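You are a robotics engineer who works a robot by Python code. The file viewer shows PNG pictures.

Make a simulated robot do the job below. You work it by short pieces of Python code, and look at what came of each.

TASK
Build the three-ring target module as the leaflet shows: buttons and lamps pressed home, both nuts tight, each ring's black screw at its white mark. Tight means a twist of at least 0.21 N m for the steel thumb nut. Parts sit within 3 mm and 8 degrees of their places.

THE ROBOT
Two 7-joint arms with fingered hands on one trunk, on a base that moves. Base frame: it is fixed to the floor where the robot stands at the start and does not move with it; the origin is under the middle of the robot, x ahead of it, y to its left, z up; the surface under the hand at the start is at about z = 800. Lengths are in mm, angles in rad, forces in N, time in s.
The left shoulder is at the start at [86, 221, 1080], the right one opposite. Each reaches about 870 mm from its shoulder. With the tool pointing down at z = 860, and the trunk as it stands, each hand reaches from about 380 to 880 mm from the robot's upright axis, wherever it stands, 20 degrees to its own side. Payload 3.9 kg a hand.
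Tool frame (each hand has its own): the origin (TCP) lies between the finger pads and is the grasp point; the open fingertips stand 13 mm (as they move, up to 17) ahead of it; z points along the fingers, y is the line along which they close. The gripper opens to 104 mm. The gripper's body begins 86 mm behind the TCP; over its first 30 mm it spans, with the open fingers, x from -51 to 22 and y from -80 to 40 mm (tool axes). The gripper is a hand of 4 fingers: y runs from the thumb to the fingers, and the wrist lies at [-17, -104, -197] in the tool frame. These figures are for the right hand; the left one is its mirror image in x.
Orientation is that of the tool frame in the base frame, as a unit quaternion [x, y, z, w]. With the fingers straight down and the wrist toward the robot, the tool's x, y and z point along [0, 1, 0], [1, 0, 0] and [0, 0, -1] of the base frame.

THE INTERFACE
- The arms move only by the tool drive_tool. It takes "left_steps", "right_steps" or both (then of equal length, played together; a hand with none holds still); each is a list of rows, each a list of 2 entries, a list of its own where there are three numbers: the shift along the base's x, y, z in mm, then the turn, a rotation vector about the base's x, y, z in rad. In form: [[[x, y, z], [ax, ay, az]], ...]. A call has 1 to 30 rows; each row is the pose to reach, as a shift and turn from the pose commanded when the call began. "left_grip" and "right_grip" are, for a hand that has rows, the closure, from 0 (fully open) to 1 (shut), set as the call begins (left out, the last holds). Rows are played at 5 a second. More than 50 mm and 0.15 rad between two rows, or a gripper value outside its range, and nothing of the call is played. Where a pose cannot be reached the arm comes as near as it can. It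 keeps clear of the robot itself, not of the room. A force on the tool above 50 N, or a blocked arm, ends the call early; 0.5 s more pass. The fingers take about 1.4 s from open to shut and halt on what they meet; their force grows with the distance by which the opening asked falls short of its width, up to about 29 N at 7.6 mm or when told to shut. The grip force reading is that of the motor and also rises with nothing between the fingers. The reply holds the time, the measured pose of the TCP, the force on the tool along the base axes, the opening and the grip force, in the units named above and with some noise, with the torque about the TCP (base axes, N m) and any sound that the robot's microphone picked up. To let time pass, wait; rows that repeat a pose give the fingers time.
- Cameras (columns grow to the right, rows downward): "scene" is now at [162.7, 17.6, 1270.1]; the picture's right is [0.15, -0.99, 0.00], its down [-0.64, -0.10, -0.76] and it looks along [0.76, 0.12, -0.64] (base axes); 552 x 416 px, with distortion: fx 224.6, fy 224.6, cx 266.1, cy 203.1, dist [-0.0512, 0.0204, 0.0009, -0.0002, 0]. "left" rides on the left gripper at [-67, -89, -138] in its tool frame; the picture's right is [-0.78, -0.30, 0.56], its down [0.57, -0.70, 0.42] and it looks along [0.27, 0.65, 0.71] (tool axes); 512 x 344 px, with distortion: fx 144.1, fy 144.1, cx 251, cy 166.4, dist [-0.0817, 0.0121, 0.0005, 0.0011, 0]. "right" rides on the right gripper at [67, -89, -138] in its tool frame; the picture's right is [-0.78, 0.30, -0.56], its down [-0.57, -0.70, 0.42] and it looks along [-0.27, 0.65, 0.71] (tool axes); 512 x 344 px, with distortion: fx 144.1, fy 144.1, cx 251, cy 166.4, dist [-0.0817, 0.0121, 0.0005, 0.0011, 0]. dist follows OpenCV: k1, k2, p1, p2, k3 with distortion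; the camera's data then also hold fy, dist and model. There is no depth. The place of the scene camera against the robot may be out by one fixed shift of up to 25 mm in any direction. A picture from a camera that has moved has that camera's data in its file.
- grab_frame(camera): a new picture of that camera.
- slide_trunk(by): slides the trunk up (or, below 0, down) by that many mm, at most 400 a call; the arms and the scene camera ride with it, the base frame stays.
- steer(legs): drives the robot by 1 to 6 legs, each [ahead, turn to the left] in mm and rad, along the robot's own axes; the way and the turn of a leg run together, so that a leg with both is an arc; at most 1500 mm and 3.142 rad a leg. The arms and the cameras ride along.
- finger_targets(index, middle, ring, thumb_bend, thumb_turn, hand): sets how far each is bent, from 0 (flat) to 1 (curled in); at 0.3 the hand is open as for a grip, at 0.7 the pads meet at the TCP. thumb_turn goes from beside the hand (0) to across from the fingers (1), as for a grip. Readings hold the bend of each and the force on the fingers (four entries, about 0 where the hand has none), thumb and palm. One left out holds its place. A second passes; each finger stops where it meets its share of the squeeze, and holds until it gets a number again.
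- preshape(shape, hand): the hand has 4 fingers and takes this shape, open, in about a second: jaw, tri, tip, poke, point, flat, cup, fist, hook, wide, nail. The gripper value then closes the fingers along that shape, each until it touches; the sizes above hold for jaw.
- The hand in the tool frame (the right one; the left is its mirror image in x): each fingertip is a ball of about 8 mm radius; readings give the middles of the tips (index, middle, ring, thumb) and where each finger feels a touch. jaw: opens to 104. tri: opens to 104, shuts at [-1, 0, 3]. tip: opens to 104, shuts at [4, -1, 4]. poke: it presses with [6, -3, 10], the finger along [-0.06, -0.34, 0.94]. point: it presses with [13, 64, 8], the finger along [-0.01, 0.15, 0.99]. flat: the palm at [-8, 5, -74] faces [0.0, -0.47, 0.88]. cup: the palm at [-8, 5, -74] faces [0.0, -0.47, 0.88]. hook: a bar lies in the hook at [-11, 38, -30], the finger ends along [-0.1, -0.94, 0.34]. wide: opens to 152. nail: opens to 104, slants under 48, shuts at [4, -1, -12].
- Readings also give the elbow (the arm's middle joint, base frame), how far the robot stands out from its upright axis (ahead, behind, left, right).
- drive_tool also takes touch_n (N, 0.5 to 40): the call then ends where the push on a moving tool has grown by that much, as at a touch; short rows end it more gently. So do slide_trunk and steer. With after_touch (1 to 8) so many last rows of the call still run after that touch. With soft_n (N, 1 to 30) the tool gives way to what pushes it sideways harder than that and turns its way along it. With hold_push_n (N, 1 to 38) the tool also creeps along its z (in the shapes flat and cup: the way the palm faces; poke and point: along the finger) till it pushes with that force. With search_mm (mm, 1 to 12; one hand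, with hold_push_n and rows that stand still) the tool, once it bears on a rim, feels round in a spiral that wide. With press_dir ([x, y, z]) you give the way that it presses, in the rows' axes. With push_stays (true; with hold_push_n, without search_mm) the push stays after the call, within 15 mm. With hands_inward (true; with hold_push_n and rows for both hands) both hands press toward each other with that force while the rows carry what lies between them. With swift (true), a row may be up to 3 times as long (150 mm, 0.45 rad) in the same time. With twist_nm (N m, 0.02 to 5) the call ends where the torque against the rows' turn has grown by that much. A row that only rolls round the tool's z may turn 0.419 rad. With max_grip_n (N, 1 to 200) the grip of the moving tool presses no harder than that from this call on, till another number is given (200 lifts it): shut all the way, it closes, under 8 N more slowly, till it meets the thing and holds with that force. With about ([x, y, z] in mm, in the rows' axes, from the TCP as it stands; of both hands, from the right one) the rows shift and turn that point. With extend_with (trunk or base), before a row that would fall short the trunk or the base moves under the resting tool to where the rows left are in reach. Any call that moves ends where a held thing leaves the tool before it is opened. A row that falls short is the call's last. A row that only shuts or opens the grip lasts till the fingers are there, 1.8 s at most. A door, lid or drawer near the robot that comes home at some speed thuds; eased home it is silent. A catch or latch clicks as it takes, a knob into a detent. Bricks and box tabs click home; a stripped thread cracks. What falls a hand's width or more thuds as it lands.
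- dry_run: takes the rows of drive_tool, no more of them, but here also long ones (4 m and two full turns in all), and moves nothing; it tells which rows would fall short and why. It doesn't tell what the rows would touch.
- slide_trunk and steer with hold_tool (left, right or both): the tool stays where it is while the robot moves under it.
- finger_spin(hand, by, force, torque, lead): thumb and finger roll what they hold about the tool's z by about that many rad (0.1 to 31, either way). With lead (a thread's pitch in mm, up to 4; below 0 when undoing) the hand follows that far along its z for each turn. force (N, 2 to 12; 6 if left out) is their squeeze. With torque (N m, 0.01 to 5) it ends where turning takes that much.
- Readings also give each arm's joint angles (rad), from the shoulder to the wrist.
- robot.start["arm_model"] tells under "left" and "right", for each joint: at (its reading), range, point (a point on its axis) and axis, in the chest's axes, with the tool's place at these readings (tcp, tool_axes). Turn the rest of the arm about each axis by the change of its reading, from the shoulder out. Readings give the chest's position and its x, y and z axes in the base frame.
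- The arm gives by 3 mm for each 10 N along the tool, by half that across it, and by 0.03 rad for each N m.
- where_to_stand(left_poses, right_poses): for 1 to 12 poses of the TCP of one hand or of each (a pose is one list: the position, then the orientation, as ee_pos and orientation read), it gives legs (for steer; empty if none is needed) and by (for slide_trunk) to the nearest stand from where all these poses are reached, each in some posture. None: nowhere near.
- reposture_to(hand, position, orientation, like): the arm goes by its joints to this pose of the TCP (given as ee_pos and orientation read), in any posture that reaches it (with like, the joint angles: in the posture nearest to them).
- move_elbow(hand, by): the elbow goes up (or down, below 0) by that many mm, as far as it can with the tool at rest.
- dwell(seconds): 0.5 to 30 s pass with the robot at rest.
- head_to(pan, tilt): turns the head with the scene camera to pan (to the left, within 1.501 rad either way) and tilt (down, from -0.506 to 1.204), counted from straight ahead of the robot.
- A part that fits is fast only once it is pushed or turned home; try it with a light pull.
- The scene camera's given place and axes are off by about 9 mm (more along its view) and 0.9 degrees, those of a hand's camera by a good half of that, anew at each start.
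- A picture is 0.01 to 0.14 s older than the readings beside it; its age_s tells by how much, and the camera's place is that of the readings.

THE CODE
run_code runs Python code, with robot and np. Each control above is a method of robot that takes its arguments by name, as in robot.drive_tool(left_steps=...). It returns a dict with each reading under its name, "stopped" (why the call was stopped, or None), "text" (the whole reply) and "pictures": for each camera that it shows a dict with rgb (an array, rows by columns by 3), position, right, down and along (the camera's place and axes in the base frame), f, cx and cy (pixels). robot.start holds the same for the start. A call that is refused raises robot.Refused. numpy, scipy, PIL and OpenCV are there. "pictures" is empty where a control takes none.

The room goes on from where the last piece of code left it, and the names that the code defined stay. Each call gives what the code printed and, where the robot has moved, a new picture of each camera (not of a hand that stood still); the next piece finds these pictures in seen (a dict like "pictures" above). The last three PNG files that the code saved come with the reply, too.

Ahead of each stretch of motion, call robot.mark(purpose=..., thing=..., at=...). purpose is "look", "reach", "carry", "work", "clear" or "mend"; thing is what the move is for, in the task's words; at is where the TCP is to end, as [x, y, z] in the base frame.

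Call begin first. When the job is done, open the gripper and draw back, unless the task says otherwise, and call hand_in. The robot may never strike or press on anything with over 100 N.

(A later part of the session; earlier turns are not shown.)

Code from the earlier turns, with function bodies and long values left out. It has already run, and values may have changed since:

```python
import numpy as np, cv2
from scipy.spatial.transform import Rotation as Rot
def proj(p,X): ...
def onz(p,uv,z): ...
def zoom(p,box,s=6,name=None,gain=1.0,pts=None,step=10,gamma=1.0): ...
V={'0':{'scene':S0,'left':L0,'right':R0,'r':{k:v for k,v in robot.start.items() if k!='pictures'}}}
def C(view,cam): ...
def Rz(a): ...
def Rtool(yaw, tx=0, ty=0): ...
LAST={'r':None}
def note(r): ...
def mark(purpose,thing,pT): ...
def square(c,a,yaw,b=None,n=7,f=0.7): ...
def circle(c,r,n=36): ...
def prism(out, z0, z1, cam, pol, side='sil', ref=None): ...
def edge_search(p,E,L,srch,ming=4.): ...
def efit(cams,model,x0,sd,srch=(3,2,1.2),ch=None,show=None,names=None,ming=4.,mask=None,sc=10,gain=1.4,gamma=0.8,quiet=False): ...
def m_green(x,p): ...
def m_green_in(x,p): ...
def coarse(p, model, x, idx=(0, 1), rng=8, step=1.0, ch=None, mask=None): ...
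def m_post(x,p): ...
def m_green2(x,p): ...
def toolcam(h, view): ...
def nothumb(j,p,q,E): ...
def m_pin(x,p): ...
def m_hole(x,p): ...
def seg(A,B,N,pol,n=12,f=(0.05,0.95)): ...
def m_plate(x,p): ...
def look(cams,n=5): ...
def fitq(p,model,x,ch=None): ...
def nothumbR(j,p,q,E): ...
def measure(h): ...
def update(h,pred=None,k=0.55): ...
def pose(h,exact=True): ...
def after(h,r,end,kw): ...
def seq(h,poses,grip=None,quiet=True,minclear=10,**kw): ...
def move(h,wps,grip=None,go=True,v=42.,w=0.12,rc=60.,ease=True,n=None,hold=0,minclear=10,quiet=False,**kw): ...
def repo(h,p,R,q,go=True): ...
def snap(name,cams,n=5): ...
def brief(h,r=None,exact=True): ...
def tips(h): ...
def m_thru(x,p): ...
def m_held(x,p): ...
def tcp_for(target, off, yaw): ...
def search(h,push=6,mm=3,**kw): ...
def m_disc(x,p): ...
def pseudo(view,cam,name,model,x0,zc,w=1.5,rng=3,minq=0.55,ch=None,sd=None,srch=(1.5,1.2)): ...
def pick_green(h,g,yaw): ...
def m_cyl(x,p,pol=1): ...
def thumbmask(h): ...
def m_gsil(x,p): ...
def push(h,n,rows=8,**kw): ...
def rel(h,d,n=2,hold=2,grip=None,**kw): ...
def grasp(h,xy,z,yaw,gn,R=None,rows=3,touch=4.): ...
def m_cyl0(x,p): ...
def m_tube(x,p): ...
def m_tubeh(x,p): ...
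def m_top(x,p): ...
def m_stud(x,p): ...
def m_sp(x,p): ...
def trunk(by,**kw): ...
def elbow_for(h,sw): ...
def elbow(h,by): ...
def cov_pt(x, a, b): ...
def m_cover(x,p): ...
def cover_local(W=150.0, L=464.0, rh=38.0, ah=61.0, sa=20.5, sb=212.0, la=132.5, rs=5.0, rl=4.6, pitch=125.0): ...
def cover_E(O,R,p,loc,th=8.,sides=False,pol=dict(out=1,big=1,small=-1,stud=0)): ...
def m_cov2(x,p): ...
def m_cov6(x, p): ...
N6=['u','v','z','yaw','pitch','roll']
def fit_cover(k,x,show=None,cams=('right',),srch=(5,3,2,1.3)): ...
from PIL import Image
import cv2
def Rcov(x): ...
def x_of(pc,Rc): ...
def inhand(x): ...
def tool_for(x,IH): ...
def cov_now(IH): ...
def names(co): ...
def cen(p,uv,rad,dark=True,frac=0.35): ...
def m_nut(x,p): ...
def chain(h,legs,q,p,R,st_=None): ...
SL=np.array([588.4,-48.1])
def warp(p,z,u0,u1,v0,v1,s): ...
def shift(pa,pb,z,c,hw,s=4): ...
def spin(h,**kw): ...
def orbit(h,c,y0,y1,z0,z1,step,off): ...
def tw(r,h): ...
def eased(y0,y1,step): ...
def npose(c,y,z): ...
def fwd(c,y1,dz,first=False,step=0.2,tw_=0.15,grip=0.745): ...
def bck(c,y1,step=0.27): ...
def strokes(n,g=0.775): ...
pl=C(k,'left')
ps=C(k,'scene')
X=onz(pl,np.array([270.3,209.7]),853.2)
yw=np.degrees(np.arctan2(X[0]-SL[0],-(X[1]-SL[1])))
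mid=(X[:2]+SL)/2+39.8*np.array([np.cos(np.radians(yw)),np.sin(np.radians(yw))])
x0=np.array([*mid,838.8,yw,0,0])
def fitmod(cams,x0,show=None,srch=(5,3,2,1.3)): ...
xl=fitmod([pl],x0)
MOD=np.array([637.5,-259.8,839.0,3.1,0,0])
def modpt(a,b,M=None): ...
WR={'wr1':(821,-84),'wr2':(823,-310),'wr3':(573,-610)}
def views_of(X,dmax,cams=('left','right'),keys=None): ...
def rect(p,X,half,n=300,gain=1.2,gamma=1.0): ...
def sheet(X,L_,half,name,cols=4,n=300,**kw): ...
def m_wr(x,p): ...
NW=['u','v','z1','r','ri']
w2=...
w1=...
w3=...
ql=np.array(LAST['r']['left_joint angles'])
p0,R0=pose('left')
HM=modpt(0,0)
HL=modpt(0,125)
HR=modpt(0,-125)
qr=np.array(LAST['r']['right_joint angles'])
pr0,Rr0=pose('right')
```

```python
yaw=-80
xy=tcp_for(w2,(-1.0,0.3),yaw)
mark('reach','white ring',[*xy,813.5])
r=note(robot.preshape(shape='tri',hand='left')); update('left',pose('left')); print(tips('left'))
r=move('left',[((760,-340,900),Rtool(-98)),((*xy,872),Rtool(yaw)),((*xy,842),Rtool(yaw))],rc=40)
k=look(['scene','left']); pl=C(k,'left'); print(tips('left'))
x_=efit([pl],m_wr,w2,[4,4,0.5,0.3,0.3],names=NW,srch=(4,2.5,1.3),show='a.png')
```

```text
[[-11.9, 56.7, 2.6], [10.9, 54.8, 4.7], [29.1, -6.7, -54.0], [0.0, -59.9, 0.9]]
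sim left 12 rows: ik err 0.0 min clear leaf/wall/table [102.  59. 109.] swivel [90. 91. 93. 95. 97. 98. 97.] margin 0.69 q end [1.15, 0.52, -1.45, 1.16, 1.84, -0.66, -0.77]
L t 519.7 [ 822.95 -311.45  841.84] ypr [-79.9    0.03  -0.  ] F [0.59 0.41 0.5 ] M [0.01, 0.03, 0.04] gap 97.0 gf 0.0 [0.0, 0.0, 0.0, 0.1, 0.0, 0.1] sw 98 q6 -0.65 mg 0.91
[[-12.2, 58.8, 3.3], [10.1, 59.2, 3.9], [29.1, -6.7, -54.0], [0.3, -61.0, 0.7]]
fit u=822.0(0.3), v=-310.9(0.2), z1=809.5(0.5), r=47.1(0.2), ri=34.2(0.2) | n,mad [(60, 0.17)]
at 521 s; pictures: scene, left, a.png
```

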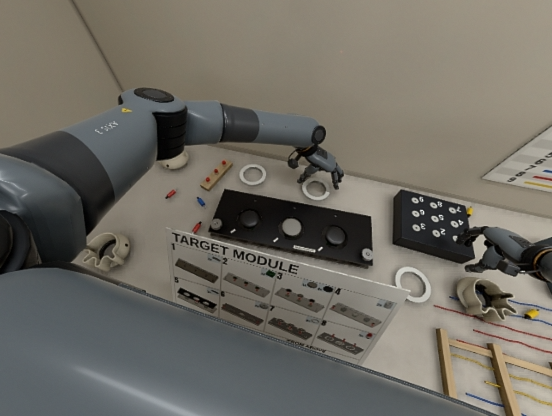

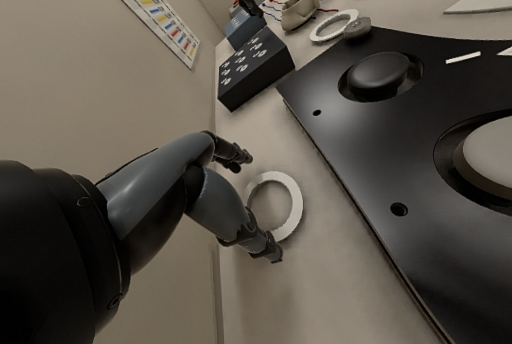

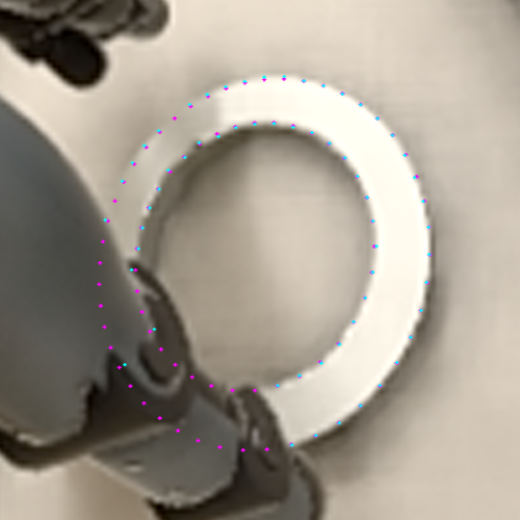

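```python
def Rw(yaw,a=-1.25): return Rtool(yaw)@Rot.from_rotvec([np.radians(a),0,0]).as_matrix()
xy=tcp_for(x_,(-1.0,-0.3),yaw); print(xy)
r=move('left',[((*xy,822),Rw(yaw))],v=14,quiet=True)
r=grasp('left',xy,812.6,yaw,8,R=Rw(yaw),touch=3.)
k=look(['left']); pl=C(k,'left'); zoom(pl,(200,130,320,260),s=7,name='a.png',gain=1.5,gamma=0.8)
```

```text
[ 822.49 -311.82]
L t 524.1 [ 822.32 -311.53  822.2 ] ypr [-79.93  -1.06   0.09] F [-0.5   0.09 -0.4 ] M [0.01, -0.0, 0.01] gap 97.0 gf 0.0 [0.0, 0.0, 0.1, 0.0, 0.0, 0.0] sw 96 q6 -0.64 mg 0.88
L t 525.7 [ 822.69 -312.19  812.49] ypr [-79.93  -1.29   0.12] F [0.11 0.82 0.7 ] M [-0.01, -0.05, 0.0] gap 97.0 gf 0.0 [0.0, 0.0, 0.0, 0.1, 0.1, 0.0] sw 95 q6 -0.64 mg 0.85
L t 527.2 [ 822.81 -312.41  813.13] ypr [-79.92  -1.4    0.19] F [-0.24 -0.33  2.  ] M [-0.1, 0.02, 0.03] gap 90.0 gf 8.7 [6.3, 2.7, 0.0, 0.1, 7.8, 0.1] sw 95 q6 -0.64 mg 0.86
   > left_touch: [[-9.4, 48.2, 4.0], [9.6, 48.0, 3.7], -, [1.6, -45.2, 2.6]]
tips [[-12.9, 53.1, 4.8], [10.4, 53.8, 3.8], [29.9, -7.5, -58.9], [0.0, -51.6, 2.9]]
at 527 s; pictures: scene, left, a.png
```

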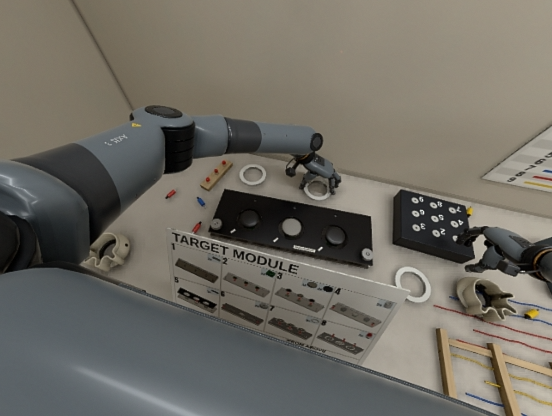

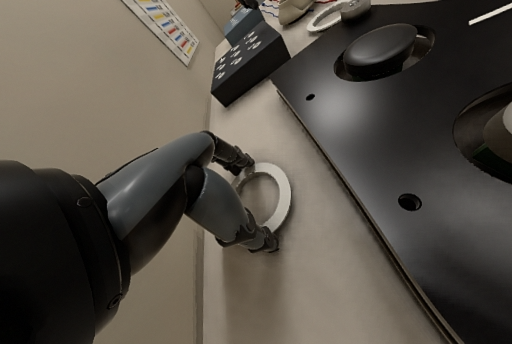

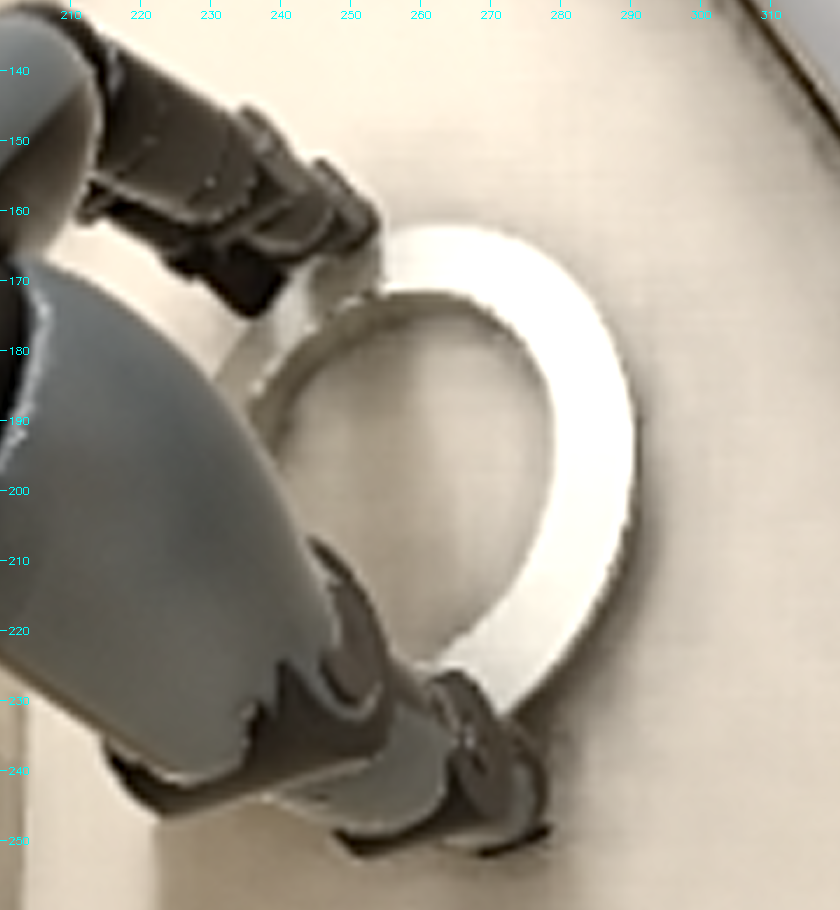

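```python
def m_wr6(x,p):
    # ring with tilt: x=(u,v,z,slope along u,slope along v) slopes in degrees
    E=m_wr([x[0],x[1],x[2],47.1,34.1],p).copy()
    E[:,2]+=np.tan(np.radians(x[3]))*(E[:,0]-x[0])+np.tan(np.radians(x[4]))*(E[:,1]-x[1]); return E
N5=['u','v','z','su','sv']
xg=efit([pl],m_wr6,[*x_[:2],809.7,0,0],[3,3,0.3,0.2,0.2],names=N5,srch=(3,2,1.3))
p0,R0=pose('left'); WIH=R0.T@(xg[:3]-p0); print('ring in hand',WIH)
yaw=-88
def wpose(c,z,yaw,ih,R=None):
    R=Rw(yaw) if R is None else R
    return np.array([c[0],c[1],z])-R@ih,R
mark('carry','white ring',wpose(HM,848.6,yaw,WIH)[0])
r=move('left',[(p0+[0,0,30],R0),(p0+[-25,8,65],R0),wpose(HM,882,yaw,WIH),wpose(HM,857,yaw,WIH)],v=30,rc=30)
k=look(['scene','left']); pl=C(k,'left'); ps=C(k,'scene')
p0,R0=pose('left'); xw=efit([pl],m_wr6,[*(p0+R0@WIH),0,0],[3,3,1.5,2,2],names=N5,srch=(4,2.5,1.3),show='a.png'); print(p0+R0@WIH)
xl=fitmod([pl],MOD,show='b.png',srch=(3,2,1.3))
```

```text
fit u=825.3(0.2), v=-315.4(0.4), z=807.6(0.6), su=-0.2(0.4), sv=0.0(0.2) | n,mad [(52, 0.18)]
ring in hand [1.93 3.24 5.58]
sim left 11 rows: ik err 0.0 min clear leaf/wall/table [86. 59. 91.] swivel [ 96.  98. 100. 102. 103. 104. 105. 105. 105. 105. 105. 105.] margin 0.43 q end [1.15, 1.04, -1.75, 2.06, 1.33, -0.38, -0.29]
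L t 529.8 [ 635.28 -256.78  862.14] ypr [-88.09  -1.19   0.05] F [ 0.59 -0.67 -0.3 ] M [0.01, 0.02, 0.0] gap 90.1 gf 8.4 [5.1, 3.3, 0.0, 0.1, 8.6, 0.1] sw 104 q6 -0.38 mg 0.45
   > left_touch: [[-9.8, 47.8, 5.6], [10.6, 48.6, 4.0], -, [0.7, -44.0, 1.3]]
fit u=637.6(0.2), v=-260.4(0.7), z=857.4(1.1), su=6.3(0.6), sv=0.6(0.7) | n,mad [(52, 0.14)]
[ 637.32 -260.07  856.62]
fit u=638.8(0.2), v=-259.8(0.6), z=838.8(0.4), yaw=3.0(0.1), pitch=0.2(0.2), roll=-0.1(0.1) | n,mad [(46, 0.28)]
at 530 s; pictures: scene, left, a.png, b.png
```

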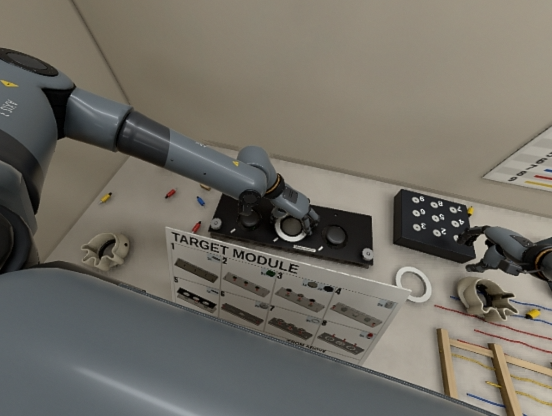

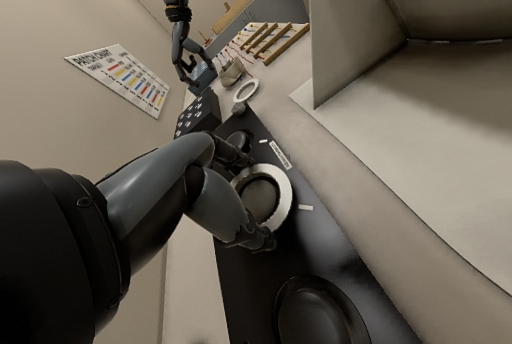

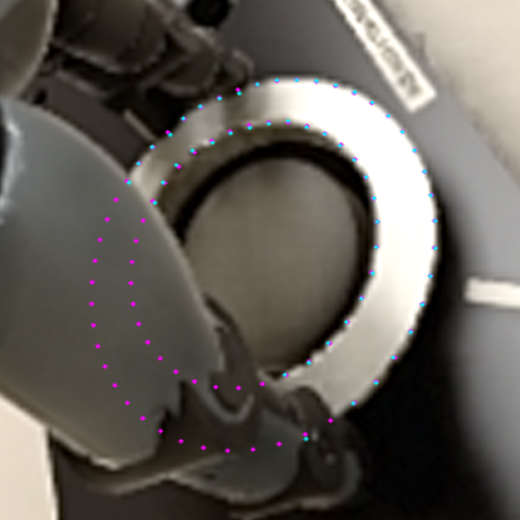

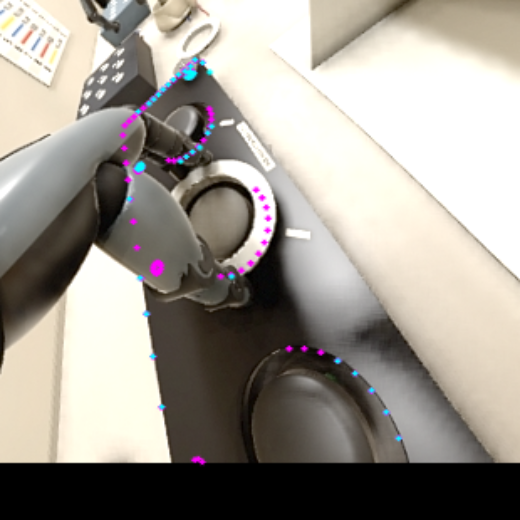

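```python
def relfit(k,xr0,cams=('left','scene'),show=None):
    cs=[C(k,c) for c in cams]; M=[fitmod([c_],MOD,srch=(3,2,1.3)) for c_ in cs]
    # shift each camera so that it sees the module at MOD
    cs2=[]
    for c_,m_ in zip(cs,M):
        c2=dict(c_); c2['position']=c_['position']+(MOD[:3]-np.array(m_[:3])); cs2.append(c2)
    return efit(cs2,m_wr6,xr0,[3,3,2,3,3],names=N5,srch=(3,2,1.3),show=show)
xw2=relfit(k,xw,show='a.png')
print('boss bottom centre',xw2[:2]+9.6*np.tan(np.radians(xw2[3:5])),HM)
```

```text
fit u=638.8(0.2), v=-259.8(0.6), z=838.8(0.4), yaw=3.0(0.1), pitch=0.2(0.2), roll=-0.1(0.1) | n,mad [(46, 0.28)]
fit u=633.7(0.5), v=-259.6(0.4), z=838.2(0.7), yaw=3.8(0.2), pitch=1.3(0.5), roll=-0.1(0.2) | n,mad [(60, 0.27)]
fit u=636.0(0.1), v=-259.3(0.3), z=859.2(0.5), su=5.5(0.6), sv=1.1(0.4) | n,mad [(54, 0.17), (54, 0.82)]
boss bottom centre [ 636.91 -259.07] [ 637.5 -259.8]
at 530 s; pictures: a.png
```

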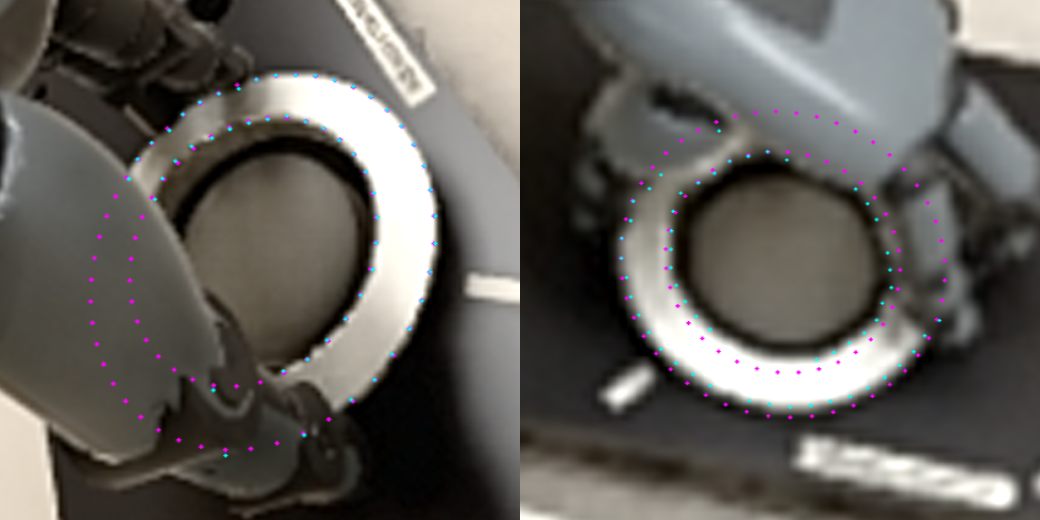

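```python
xr=efit([pl,ps],m_wr6,xw,[3,3,2,3,3],names=N5,srch=(3,2,1.3),show='a.png')
xb=efit([pl,ps],lambda x,p:prism(circle(x[:2],x[3],40),x[2],x[2],p,-1,'top'),[*HM,845,26.5],[3,3,3,1],names=['u','v','z','r'],srch=(3,2,1.3),show='b.png',ming=2)
print('boss bottom centre',xr[:2]+9.6*np.tan(np.radians(xr[3:5])))
```

```text
fit u=637.4(0.2), v=-260.1(0.3), z=858.1(0.5), su=6.8(0.5), sv=0.9(0.5) | n,mad [(52, 0.19), (63, 0.5)]
fit u=637.4(0.3), v=-259.3(0.3), z=849.9(0.6), r=26.3(0.2) | n,mad [(31, 0.19), (40, 0.18)]
boss bottom centre [ 638.58 -259.9 ]
at 530 s; pictures: a.png, b.png
```

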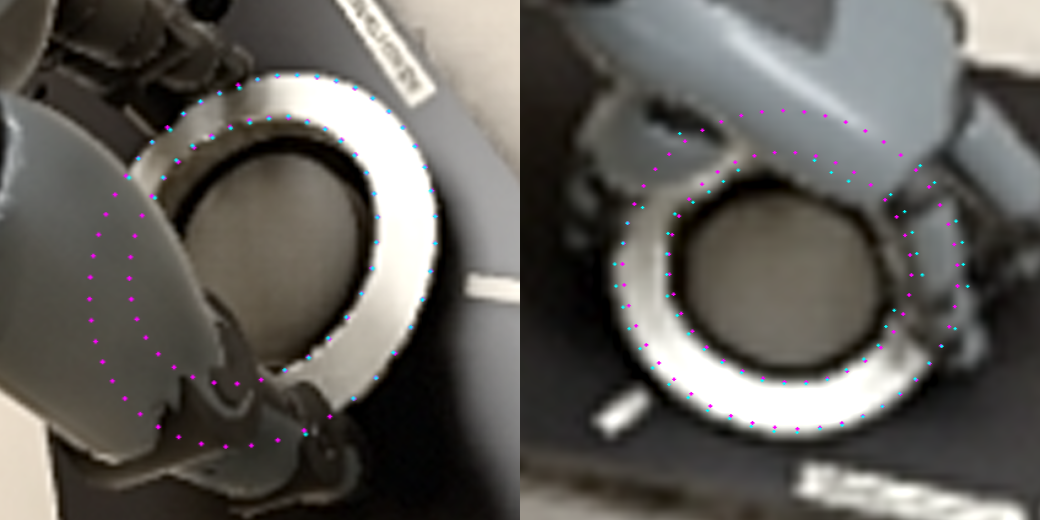

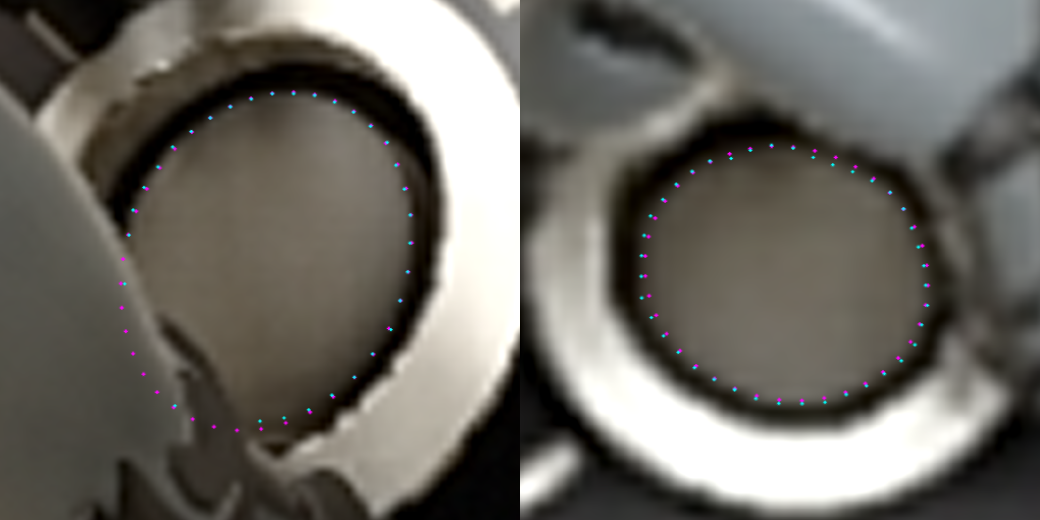

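```python
p0,R0=pose('left')
r=seq('left',[(p0+[-0.2,0.3,-z],R0) for z in (2.5,5,7,8.5,10,11.5,13)],touch_n=2.5)
k=look(['scene','left']); pl=C(k,'left'); ps=C(k,'scene')
p1,R1=pose('left')
xr2=efit([pl,ps],m_wr6,[*(xr[:3]+p1-p0),*xr[3:5]],[3,3,2,3,3],names=N5,srch=(3,2,1.3),show='a.png')
```

```text
L t 531.7 [ 634.86 -256.61  853.59] ypr [-88.16  -1.28   0.18] F [-0.15  1.24  4.3 ] M [-0.07, 0.02, -0.03] gap 80.6 gf 7.9 [0.0, 0.9, 0.1, 0.1, 1.3, 0.1] sw 104 q6 -0.37 mg 0.47
   > left_touch: [-, [6.3, 51.5, 12.6], -, [-0.8, -37.4, -15.1]]
   > stopped in row 7 (left hand): the force on the tool changed by as much as was asked; the commanded pose now lies on the row's line, as far along as the tool got
fit u=639.0(0.2), v=-265.2(0.3), z=851.7(0.5), su=-0.8(0.6), sv=15.4(0.5) | n,mad [(41, 0.26), (57, 0.33)]
at 532 s; pictures: scene, left, a.png
```

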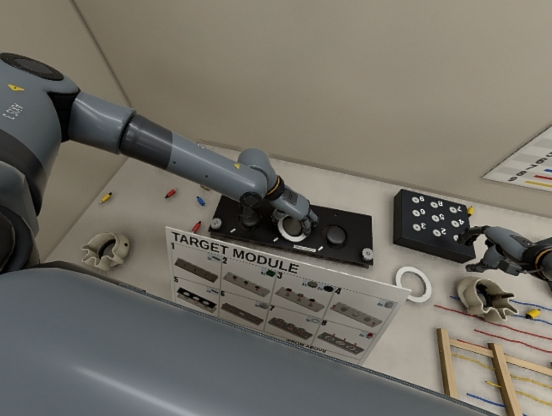

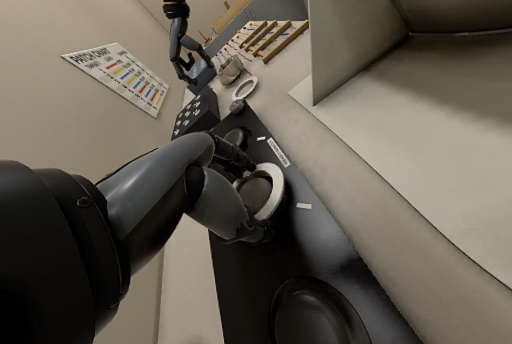

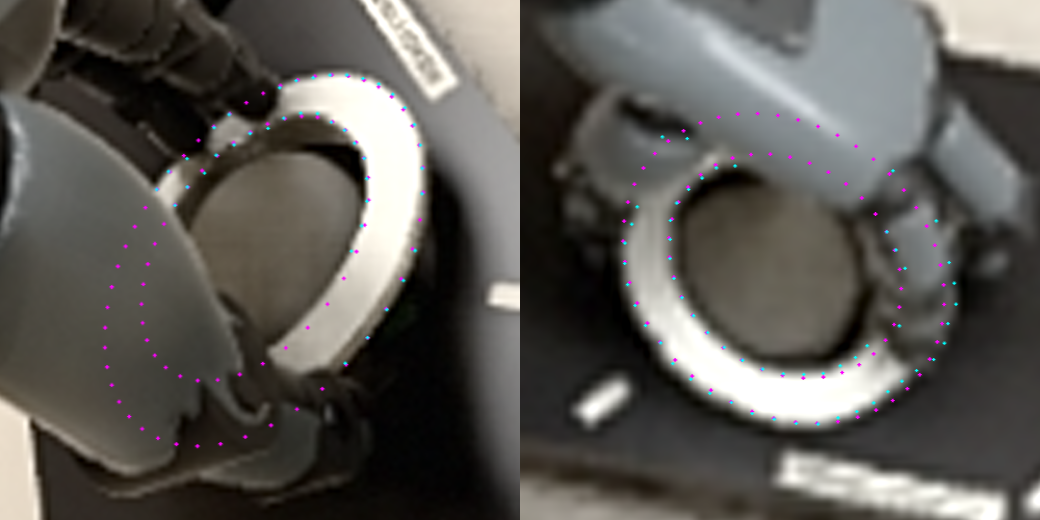

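```python
p0,R0=pose('left')
mark('clear','white ring',p0+[0,0,30])
r=seq('left',[(p0+[0,0,z],R0) for z in (0.5,1.2,1.5,1.5,6,18,30)],grip=0.0)
k=look(['scene','left']); pl=C(k,'left'); ps=C(k,'scene')
xr2=efit([pl,ps],m_wr6,[*HM,842,0,0],[3,3,3,3,3],names=N5,srch=(4,3,2,1.3),show='a.png')
```

```text
L t 538.3 [ 634.48 -257.18  883.21] ypr [-88.13  -1.22   0.16] F [-0.24  0.2   0.2 ] M [0.01, -0.01, -0.02] gap 94.0 gf 0.0 [0.0, 0.1, 0.1, 0.0, 0.0, 0.0] sw 104 q6 -0.41 mg 0.39
fit u=637.6(0.1), v=-260.0(0.1), z=842.7(0.3), su=0.3(0.4), sv=-0.3(0.4) | n,mad [(69, 0.16), (84, 0.14)]
at 540 s; pictures: scene, left, a.png
```

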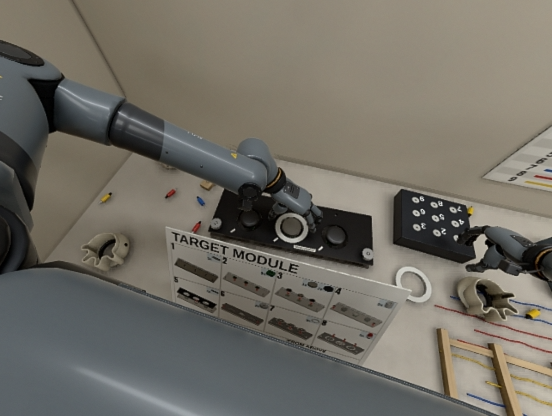

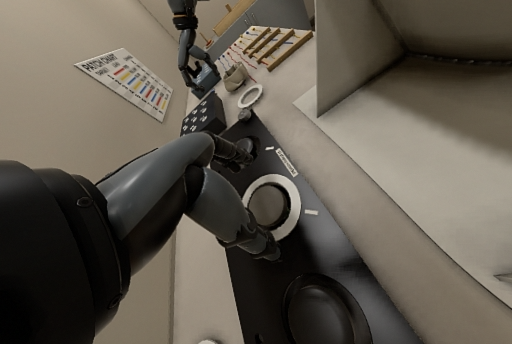

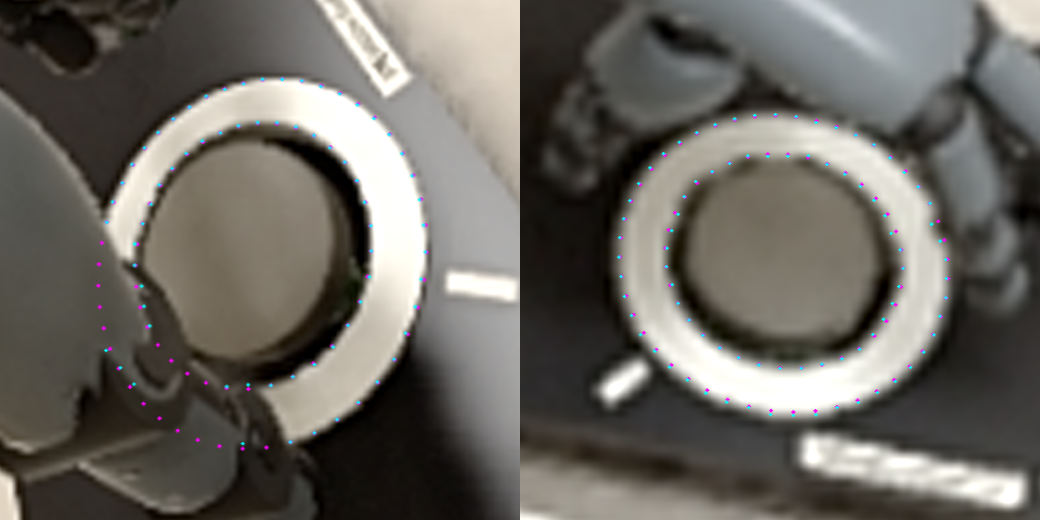

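```python
yaw=-80
xy=tcp_for(w1,(-1.0,-0.3),yaw)
mark('reach','white ring',[*xy,813])
r=move('left',[((*xy,880),Rw(yaw)),((*xy,838),Rw(yaw))],rc=45,grip=0.0,max_grip_n=200)
k=look(['scene','left']); pl=C(k,'left'); print(tips('left'))
x_=efit([pl],m_wr,[*w1[:2],809.7,47.1,34.1],[4,4,0.1,0.5,0.5],names=NW,srch=(4,2.5,1.3),show='a.png')
kL1=k
```

```text
sim left 9 rows: ik err 0.1 min clear leaf/wall/table [ 93.  58. 102.] swivel [106. 109. 110. 110. 109. 108. 108. 108. 108. 108.] margin 0.43 q end [1.02, 0.9, -1.36, 1.15, 2.2, -0.84, -1.32]
L t 542.2 [824.25 -86.82 837.25] ypr [-80.07  -1.16  -0.07] F [-0.91 -0.39 -0.5 ] M [-0.03, -0.03, -0.02] gap 94.0 gf 0.1 [0.0, 0.1, 0.0, 0.0, 0.0, 0.1] sw 104 q6 -0.86 mg 0.73
[[-12.3, 59.7, 2.5], [11.7, 60.4, 3.0], [30.3, -6.3, -53.9], [0.1, -60.2, 0.9]]
fit u=823.2(0.2), v=-85.0(0.1), z1=809.7(0.1), r=47.0(0.2), ri=34.1(0.1) | n,mad [(59, 0.17)]
at 544 s; pictures: scene, left, a.png
```

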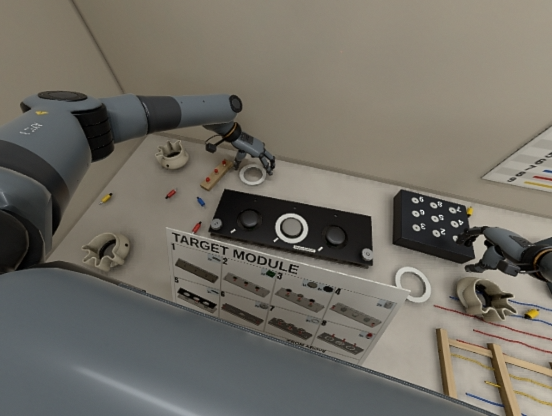

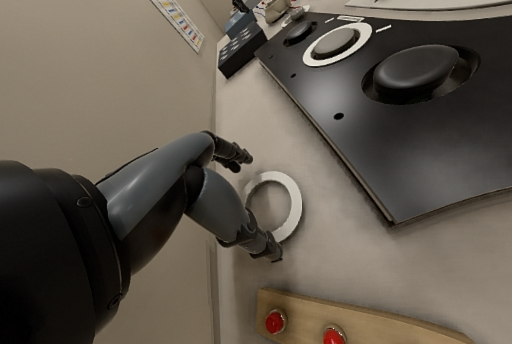

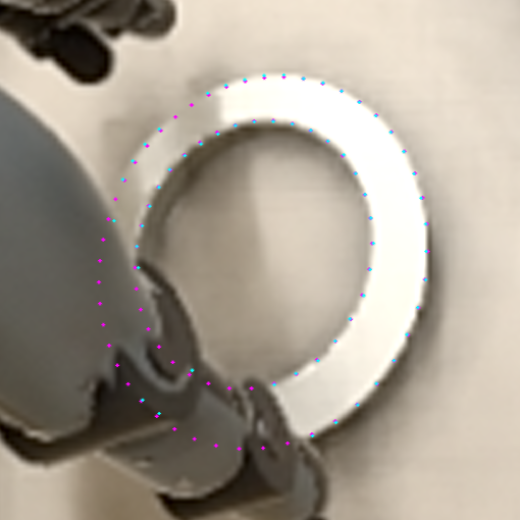

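```python
xy=tcp_for(x_,(0.8,0.5),yaw); Rg=Rw(yaw,-0.7)
r=move('left',[((*xy,820),Rg)],v=14,quiet=True)
r=grasp('left',xy,813.0,yaw,10,R=Rg,touch=3.)
k=look(['left']); pl=C(k,'left')
xg=efit([pl],m_wr6,[*x_[:2],809.7,0,0],[3,3,0.02,0.02,0.02],names=N5,srch=(3,2,1.3))
p0,R0=pose('left'); WIH=R0.T@(xg[:3]-p0); print('ring in hand',WIH)
yaw=-88; Rp_=Rw(yaw,-0.7)
mark('carry','white ring',wpose(HL,848.6,yaw,WIH,Rp_)[0])
r=move('left',[(p0+[0,0,30],R0),(p0+[-25,-5,65],R0),wpose(HL,882,yaw,WIH,Rp_),wpose(HL,857,yaw,WIH,Rp_)],v=30,rc=30)
k=look(['scene','left']); pl=C(k,'left'); ps=C(k,'scene')
p0,R0=pose('left'); print(p0+R0@WIH)
xw=efit([pl],m_wr6,[*(p0+R0@WIH),0,0],[3,3,1.0,3,3],names=N5,srch=(4,2.5,1.3))
xr=efit([pl,ps],m_wr6,xw,[3,3,2,3,3],names=N5,srch=(3,2,1.3),show='a.png')
xl=fitmod([pl],MOD,show='b.png',srch=(3,2,1.3)); print(HL,modpt(0,125,xl))
```

```text
L t 546.4 [822.72 -83.99 820.72] ypr [-80.09  -0.91  -0.06] F [ 0.8  -0.97  0.  ] M [-0.0, -0.01, -0.01] gap 94.0 gf 0.1 [0.0, 0.0, 0.1, 0.0, 0.0, 0.0] sw 106 q6 -0.85 mg 0.69
L t 547.5 [822.4  -83.97 813.14] ypr [-80.12  -0.61  -0.15] F [-0.95  0.06 -0.9 ] M [-0.02, -0.01, -0.03] gap 94.0 gf 0.0 [0.1, 0.0, 0.0, 0.0, 0.0, 0.0] sw 106 q6 -0.85 mg 0.70
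L t 549.1 [822.28 -83.81 813.46] ypr [-80.16  -0.59  -0.19] F [-0.43 -0.26 -0.8 ] M [-0.02, -0.01, 0.02] gap 88.8 gf 9.9 [4.7, 4.9, 0.0, 0.0, 9.2, 0.0] sw 106 q6 -0.85 mg 0.70
   > left_touch: [[-10.1, 47.5, 4.4], [9.8, 49.2, 4.4], -, [0.8, -45.4, 1.3]]
tips [[-11.8, 53.7, 5.4], [11.0, 53.8, 4.3], [29.3, -7.1, -58.2], [0.1, -51.2, 3.0]]
fit u=825.3(0.1), v=-86.3(0.1), z=809.7(0.0), su=-0.0(0.0), sv=0.0(0.0) | n,mad [(49, 0.25)]
ring in hand [2.53 2.97 3.79]
sim left 11 rows: ik err 0.0 min clear leaf/wall/table [81. 59. 93.] swivel [106. 107. 108. 109. 109. 110. 111. 112. 112. 112. 112. 112.] margin 0.39 q end [1.03, 1.35, -1.62, 2.11, 1.81, -0.47, -0.9]
L t 551.7 [ 628.03 -131.92  861.33] ypr [-87.72  -0.7   -0.04] F [ 0.63 -0.04 -0.7 ] M [-0.02, 0.02, -0.02] gap 90.8 gf 10.2 [4.6, 4.6, 0.1, 0.0, 9.0, 0.0] sw 112 q6 -0.47 mg 0.41
   > left_touch: [[-10.1, 47.7, 3.4], [10.1, 49.4, 3.7], -, [0.9, -45.0, 3.1]]
[ 630.68 -134.84  857.58]
fit u=630.7(0.2), v=-134.7(0.5), z=857.2(0.8), su=1.1(0.5), sv=-0.6(0.5) | n,mad [(54, 0.14)]
fit u=630.5(0.1), v=-134.6(0.2), z=857.2(0.3), su=1.0(0.5), sv=-0.4(0.4) | n,mad [(55, 0.18), (63, 0.26)]
fit u=639.1(0.3), v=-260.6(0.1), z=839.1(0.3), yaw=2.8(0.1), pitch=-0.8(0.3), roll=0.0(0.1) | n,mad [(72, 0.26)]
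[ 630.74 -134.98] [ 633.05 -135.74]
at 552 s; pictures: scene, left, a.png, b.png
```

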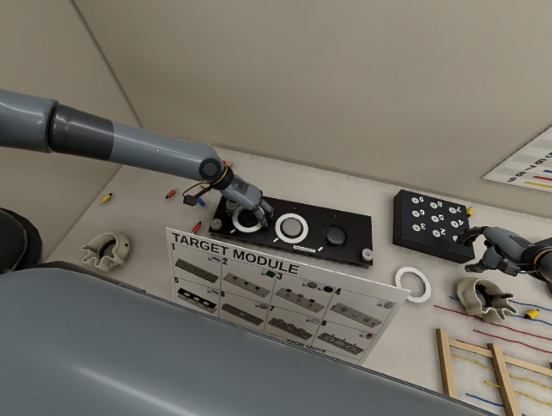

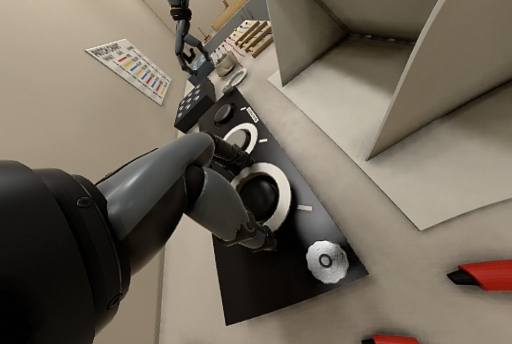

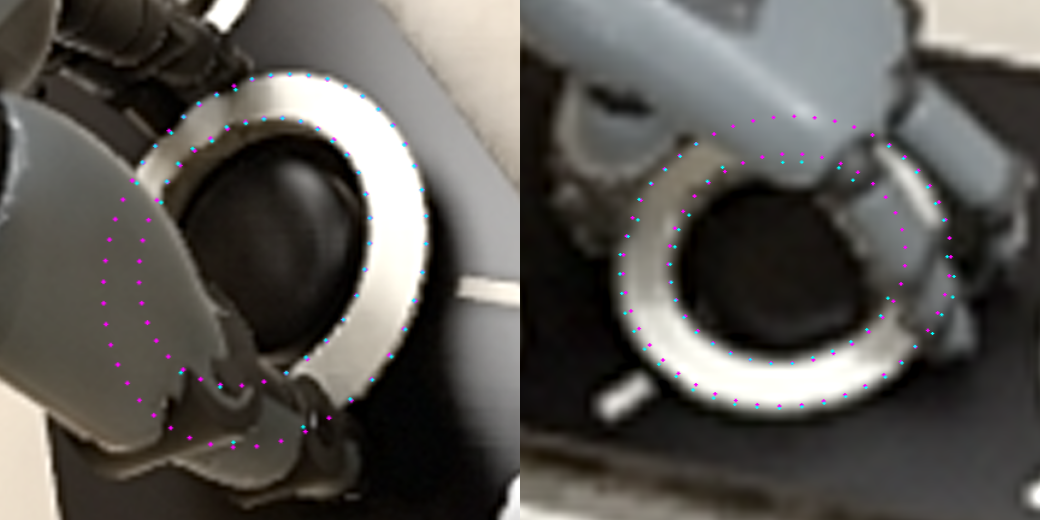

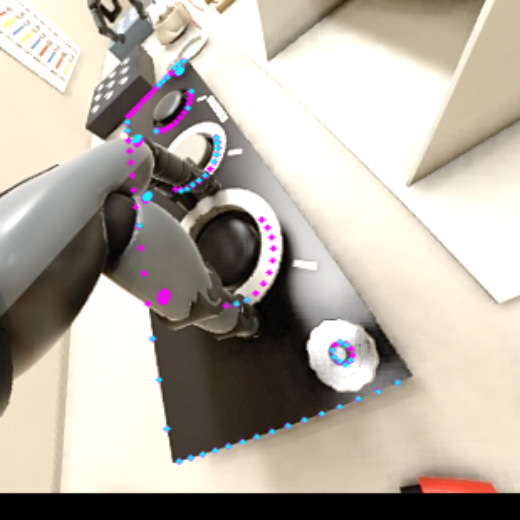

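```python
xn_=efit([pl],m_nut,[*onz(pl,np.array([326.,261.]),853.2)[:2],853.2,14.8,4.6],[3,3,0.02,0.5,1],names=['u','v','z1','r','ri'],srch=(3,2,1.3),show='a.png')
xm_=efit([pl],m_wr6,[*HM,842.4,0,0],[3,3,0.02,0.02,0.02],names=N5,srch=(3,2,1.3))
print('pred nut',modpt(-39.8,212),'mid',HM)
pk=C(kL1,'left'); psk=C(kL1,'scene')
for cs in ([pk],[psk],[pk,psk]):
    m_=fitmod(cs,MOD,srch=(3,2,1.3),show='b.png' if len(cs)==2 else None); print('  left hole',modpt(0,125,m_))
xb=efit([psk,pk],lambda x,p:prism(circle(x[:2],x[4],40),x[2],x[2]+x[3],p,1),[*HL,838,9,27],[3,3,0.5,0.5,0.5],names=['u','v','z0','h','r'],ming=1.0)
# near edges of the cover in the present picture
def m_edge(x,p):
    E=m_cov6([x[0],x[1],839.0,x[2],0,0],p); d=np.hypot(E[:,0]-HL[0],E[:,1]-HL[1]); rel_=(E[:,:2]-MOD[:2])@Rz(np.radians(MOD[3]))[:2,:2]
    return E[(np.abs(rel_[:,1])>225)|(rel_[:,0]>88)|(rel_[:,0]<-58)]
try:
    xe=efit([pl],m_edge,[*MOD[:2],MOD[3]],[4,4,1],names=['u','v','yaw'],srch=(3,2,1.3),show='c.png'); print(modpt(0,125,np.array([xe[0],xe[1],0,xe[2]])))
except Exception as e: print(e)
```

```text
fit u=588.0(0.1), v=-50.9(0.1), z1=853.2(0.0), r=15.1(0.1), ri=5.1(0.1) | n,mad [(34, 0.24)]
fit u=637.8(0.2), v=-260.9(0.2), z=842.4(0.0), su=0.0(0.0), sv=-0.0(0.0) | n,mad [(57, 0.2)]
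pred nut [586.29 -50.26] mid [ 637.5 -259.8]
fit u=637.8(0.2), v=-259.4(0.3), z=839.1(0.2), yaw=3.1(0.1), pitch=0.3(0.1), roll=-0.1(0.1) | n,mad [(61, 0.15)]
  left hole [ 631.03 -134.57]
fit u=637.6(0.5), v=-259.5(0.3), z=837.9(0.5), yaw=3.1(0.1), pitch=0.1(0.3), roll=0.0(0.1) | n,mad [(82, 0.13)]
  left hole [ 630.83 -134.71]
fit u=637.4(0.2), v=-259.5(0.2), z=838.8(0.1), yaw=3.0(0.1), pitch=0.3(0.1), roll=-0.1(0.0) | n,mad [(61, 0.19), (81, 0.19)]
  left hole [ 630.76 -134.67]
fit u=634.4(0.4), v=-135.7(0.4), z0=838.0(0.4), h=7.9(0.7), r=29.9(0.4) | n,mad [(30, 0.48), (24, 0.27)]
operands could not be broadcast together with shapes (54,2) (60,2)
at 552 s; pictures: a.png, b.png
```

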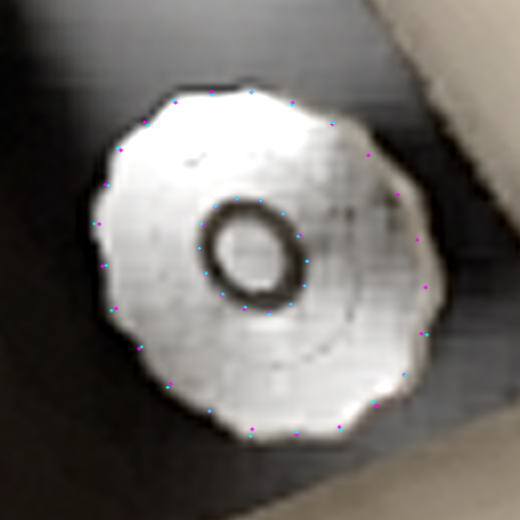

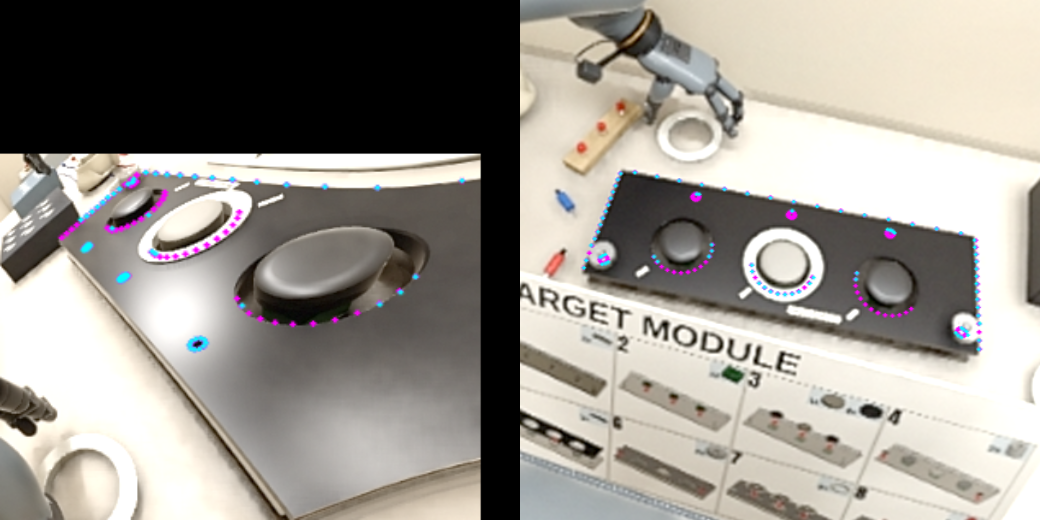

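```python
p0,R0=pose('left')
r=seq('left',[(p0+[1.1*min(1,z/5),-0.6*min(1,z/5),-z],R0) for z in (2.5,5,6.5,8,9.2,10.4,11.6)],touch_n=2.0)
p0,R0=pose('left')
mark('clear','white ring',p0+[0,0,30])
r=seq('left',[(p0+[0,0,z],R0) for z in (0.4,1.0,2,8,19,30)],grip=0.0,max_grip_n=200)
k=look(['scene','left']); pl=C(k,'left'); ps=C(k,'scene')
xr2=efit([pl,ps],m_wr6,[*HL,842,0,0],[3,3,3,3,3],names=N5,srch=(4,3,2,1.3),show='a.png')
```

```text
L t 553.5 [ 629.47 -130.26  853.42] ypr [-87.45  -0.8    0.  ] F [-0.19  3.31  0.4 ] M [0.0, 0.0, 0.06] gap 84.8 gf 9.6 [0.0, 3.0, 0.0, 0.0, 6.7, 0.0] sw 112 q6 -0.46 mg 0.43
   > left_touch: [-, [7.6, 50.5, 13.3], -, [0.3, -39.9, 4.0]]
   > stopped in row 6 (left hand): the force on the tool changed by as much as was asked; the commanded pose now lies on the row's line, as far along as the tool got
L t 556.6 [ 628.84 -131.95  882.88] ypr [-87.65  -0.74   0.01] F [ 0.28 -0.11 -0.5 ] M [0.0, -0.02, 0.0] gap 102.5 gf 0.1 [0.1, 0.0, 0.1, 0.0, 0.0, 0.1] sw 111 q6 -0.50 mg 0.36
fit u=632.5(0.1), v=-135.4(0.2), z=840.7(0.4), su=1.0(0.4), sv=-1.6(0.4) | n,mad [(65, 0.14), (74, 0.31)]
at 557 s; pictures: scene, left, a.png
```

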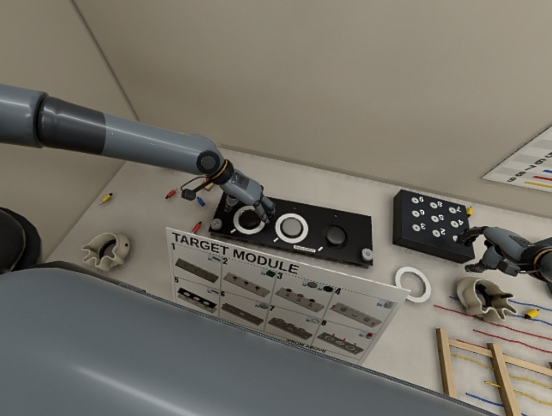

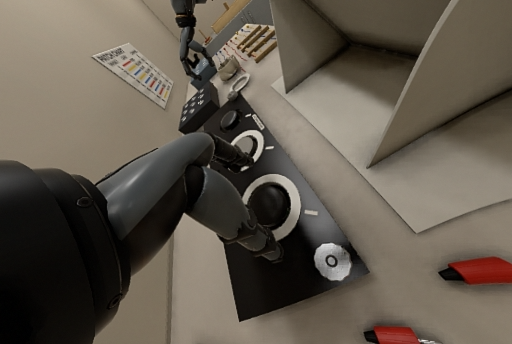

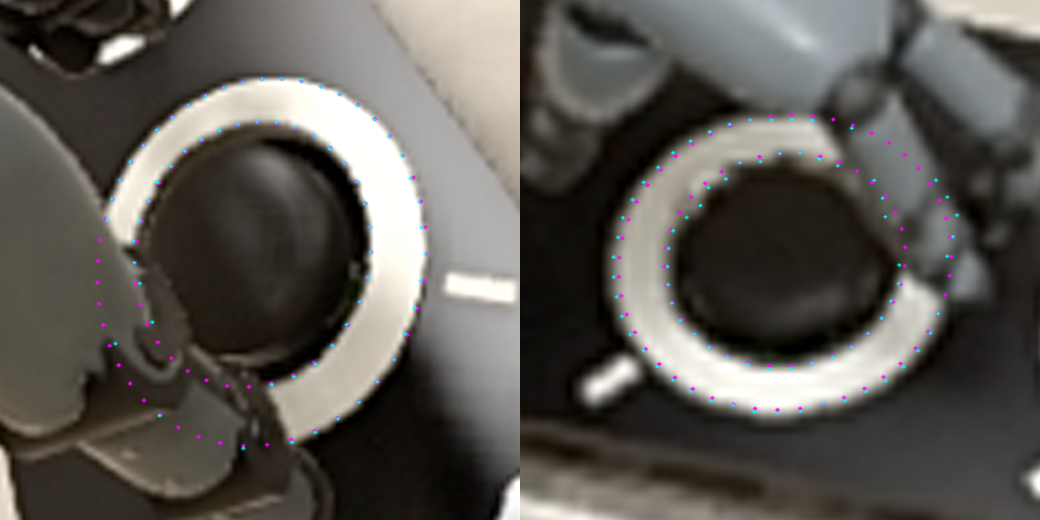

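```python
yawR=10
xy=tcp_for(w3,(0.8,-0.5),yawR); Rg=Rw(yawR,-0.7)
mark('reach','white ring',[*xy,813])
r=move('right',[((*(xy+[6,-8]),880),Rg),((*xy,838),Rg)],rc=35,v=30,grip=0.0,max_grip_n=200)
k=look(['scene','right']); pr=C(k,'right'); print(tips('right'))
x_=efit([pr],m_wr,[*w3[:2],809.7,47.1,34.1],[4,4,0.1,0.5,0.5],names=NW,srch=(4,2.5,1.3),show='a.png')
kC=k
```

```text
sim right 7 rows: ik err 0.0 min clear leaf/wall/table [ 84. 210. 103.] swivel [124. 124. 124. 124. 124. 124. 124. 124.] margin 0.33 q end [0.44, 1.67, -1.56, 2.11, -0.57, -0.43, 2.05]
R t 558.5 [ 575.14 -613.33  838.38] ypr [ 9.85 -0.68 -0.13] F [-0.2  -0.24  0.  ] M [-0.0, -0.01, 0.02] gap 103.7 gf 0.0 [0.0, 0.0, 0.0, 0.0, 0.1, 0.0] sw 123 q6 -0.44 mg 0.40
[[11.7, 59.3, 3.3], [-10.9, 59.7, 4.1], [-29.9, -6.4, -53.1], [0.4, -59.3, 0.4]]
fit u=575.7(0.1), v=-614.5(0.2), z1=809.7(0.1), r=47.2(0.1), ri=34.1(0.2) | n,mad [(60, 0.2)]
at 559 s; pictures: scene, right, a.png
```

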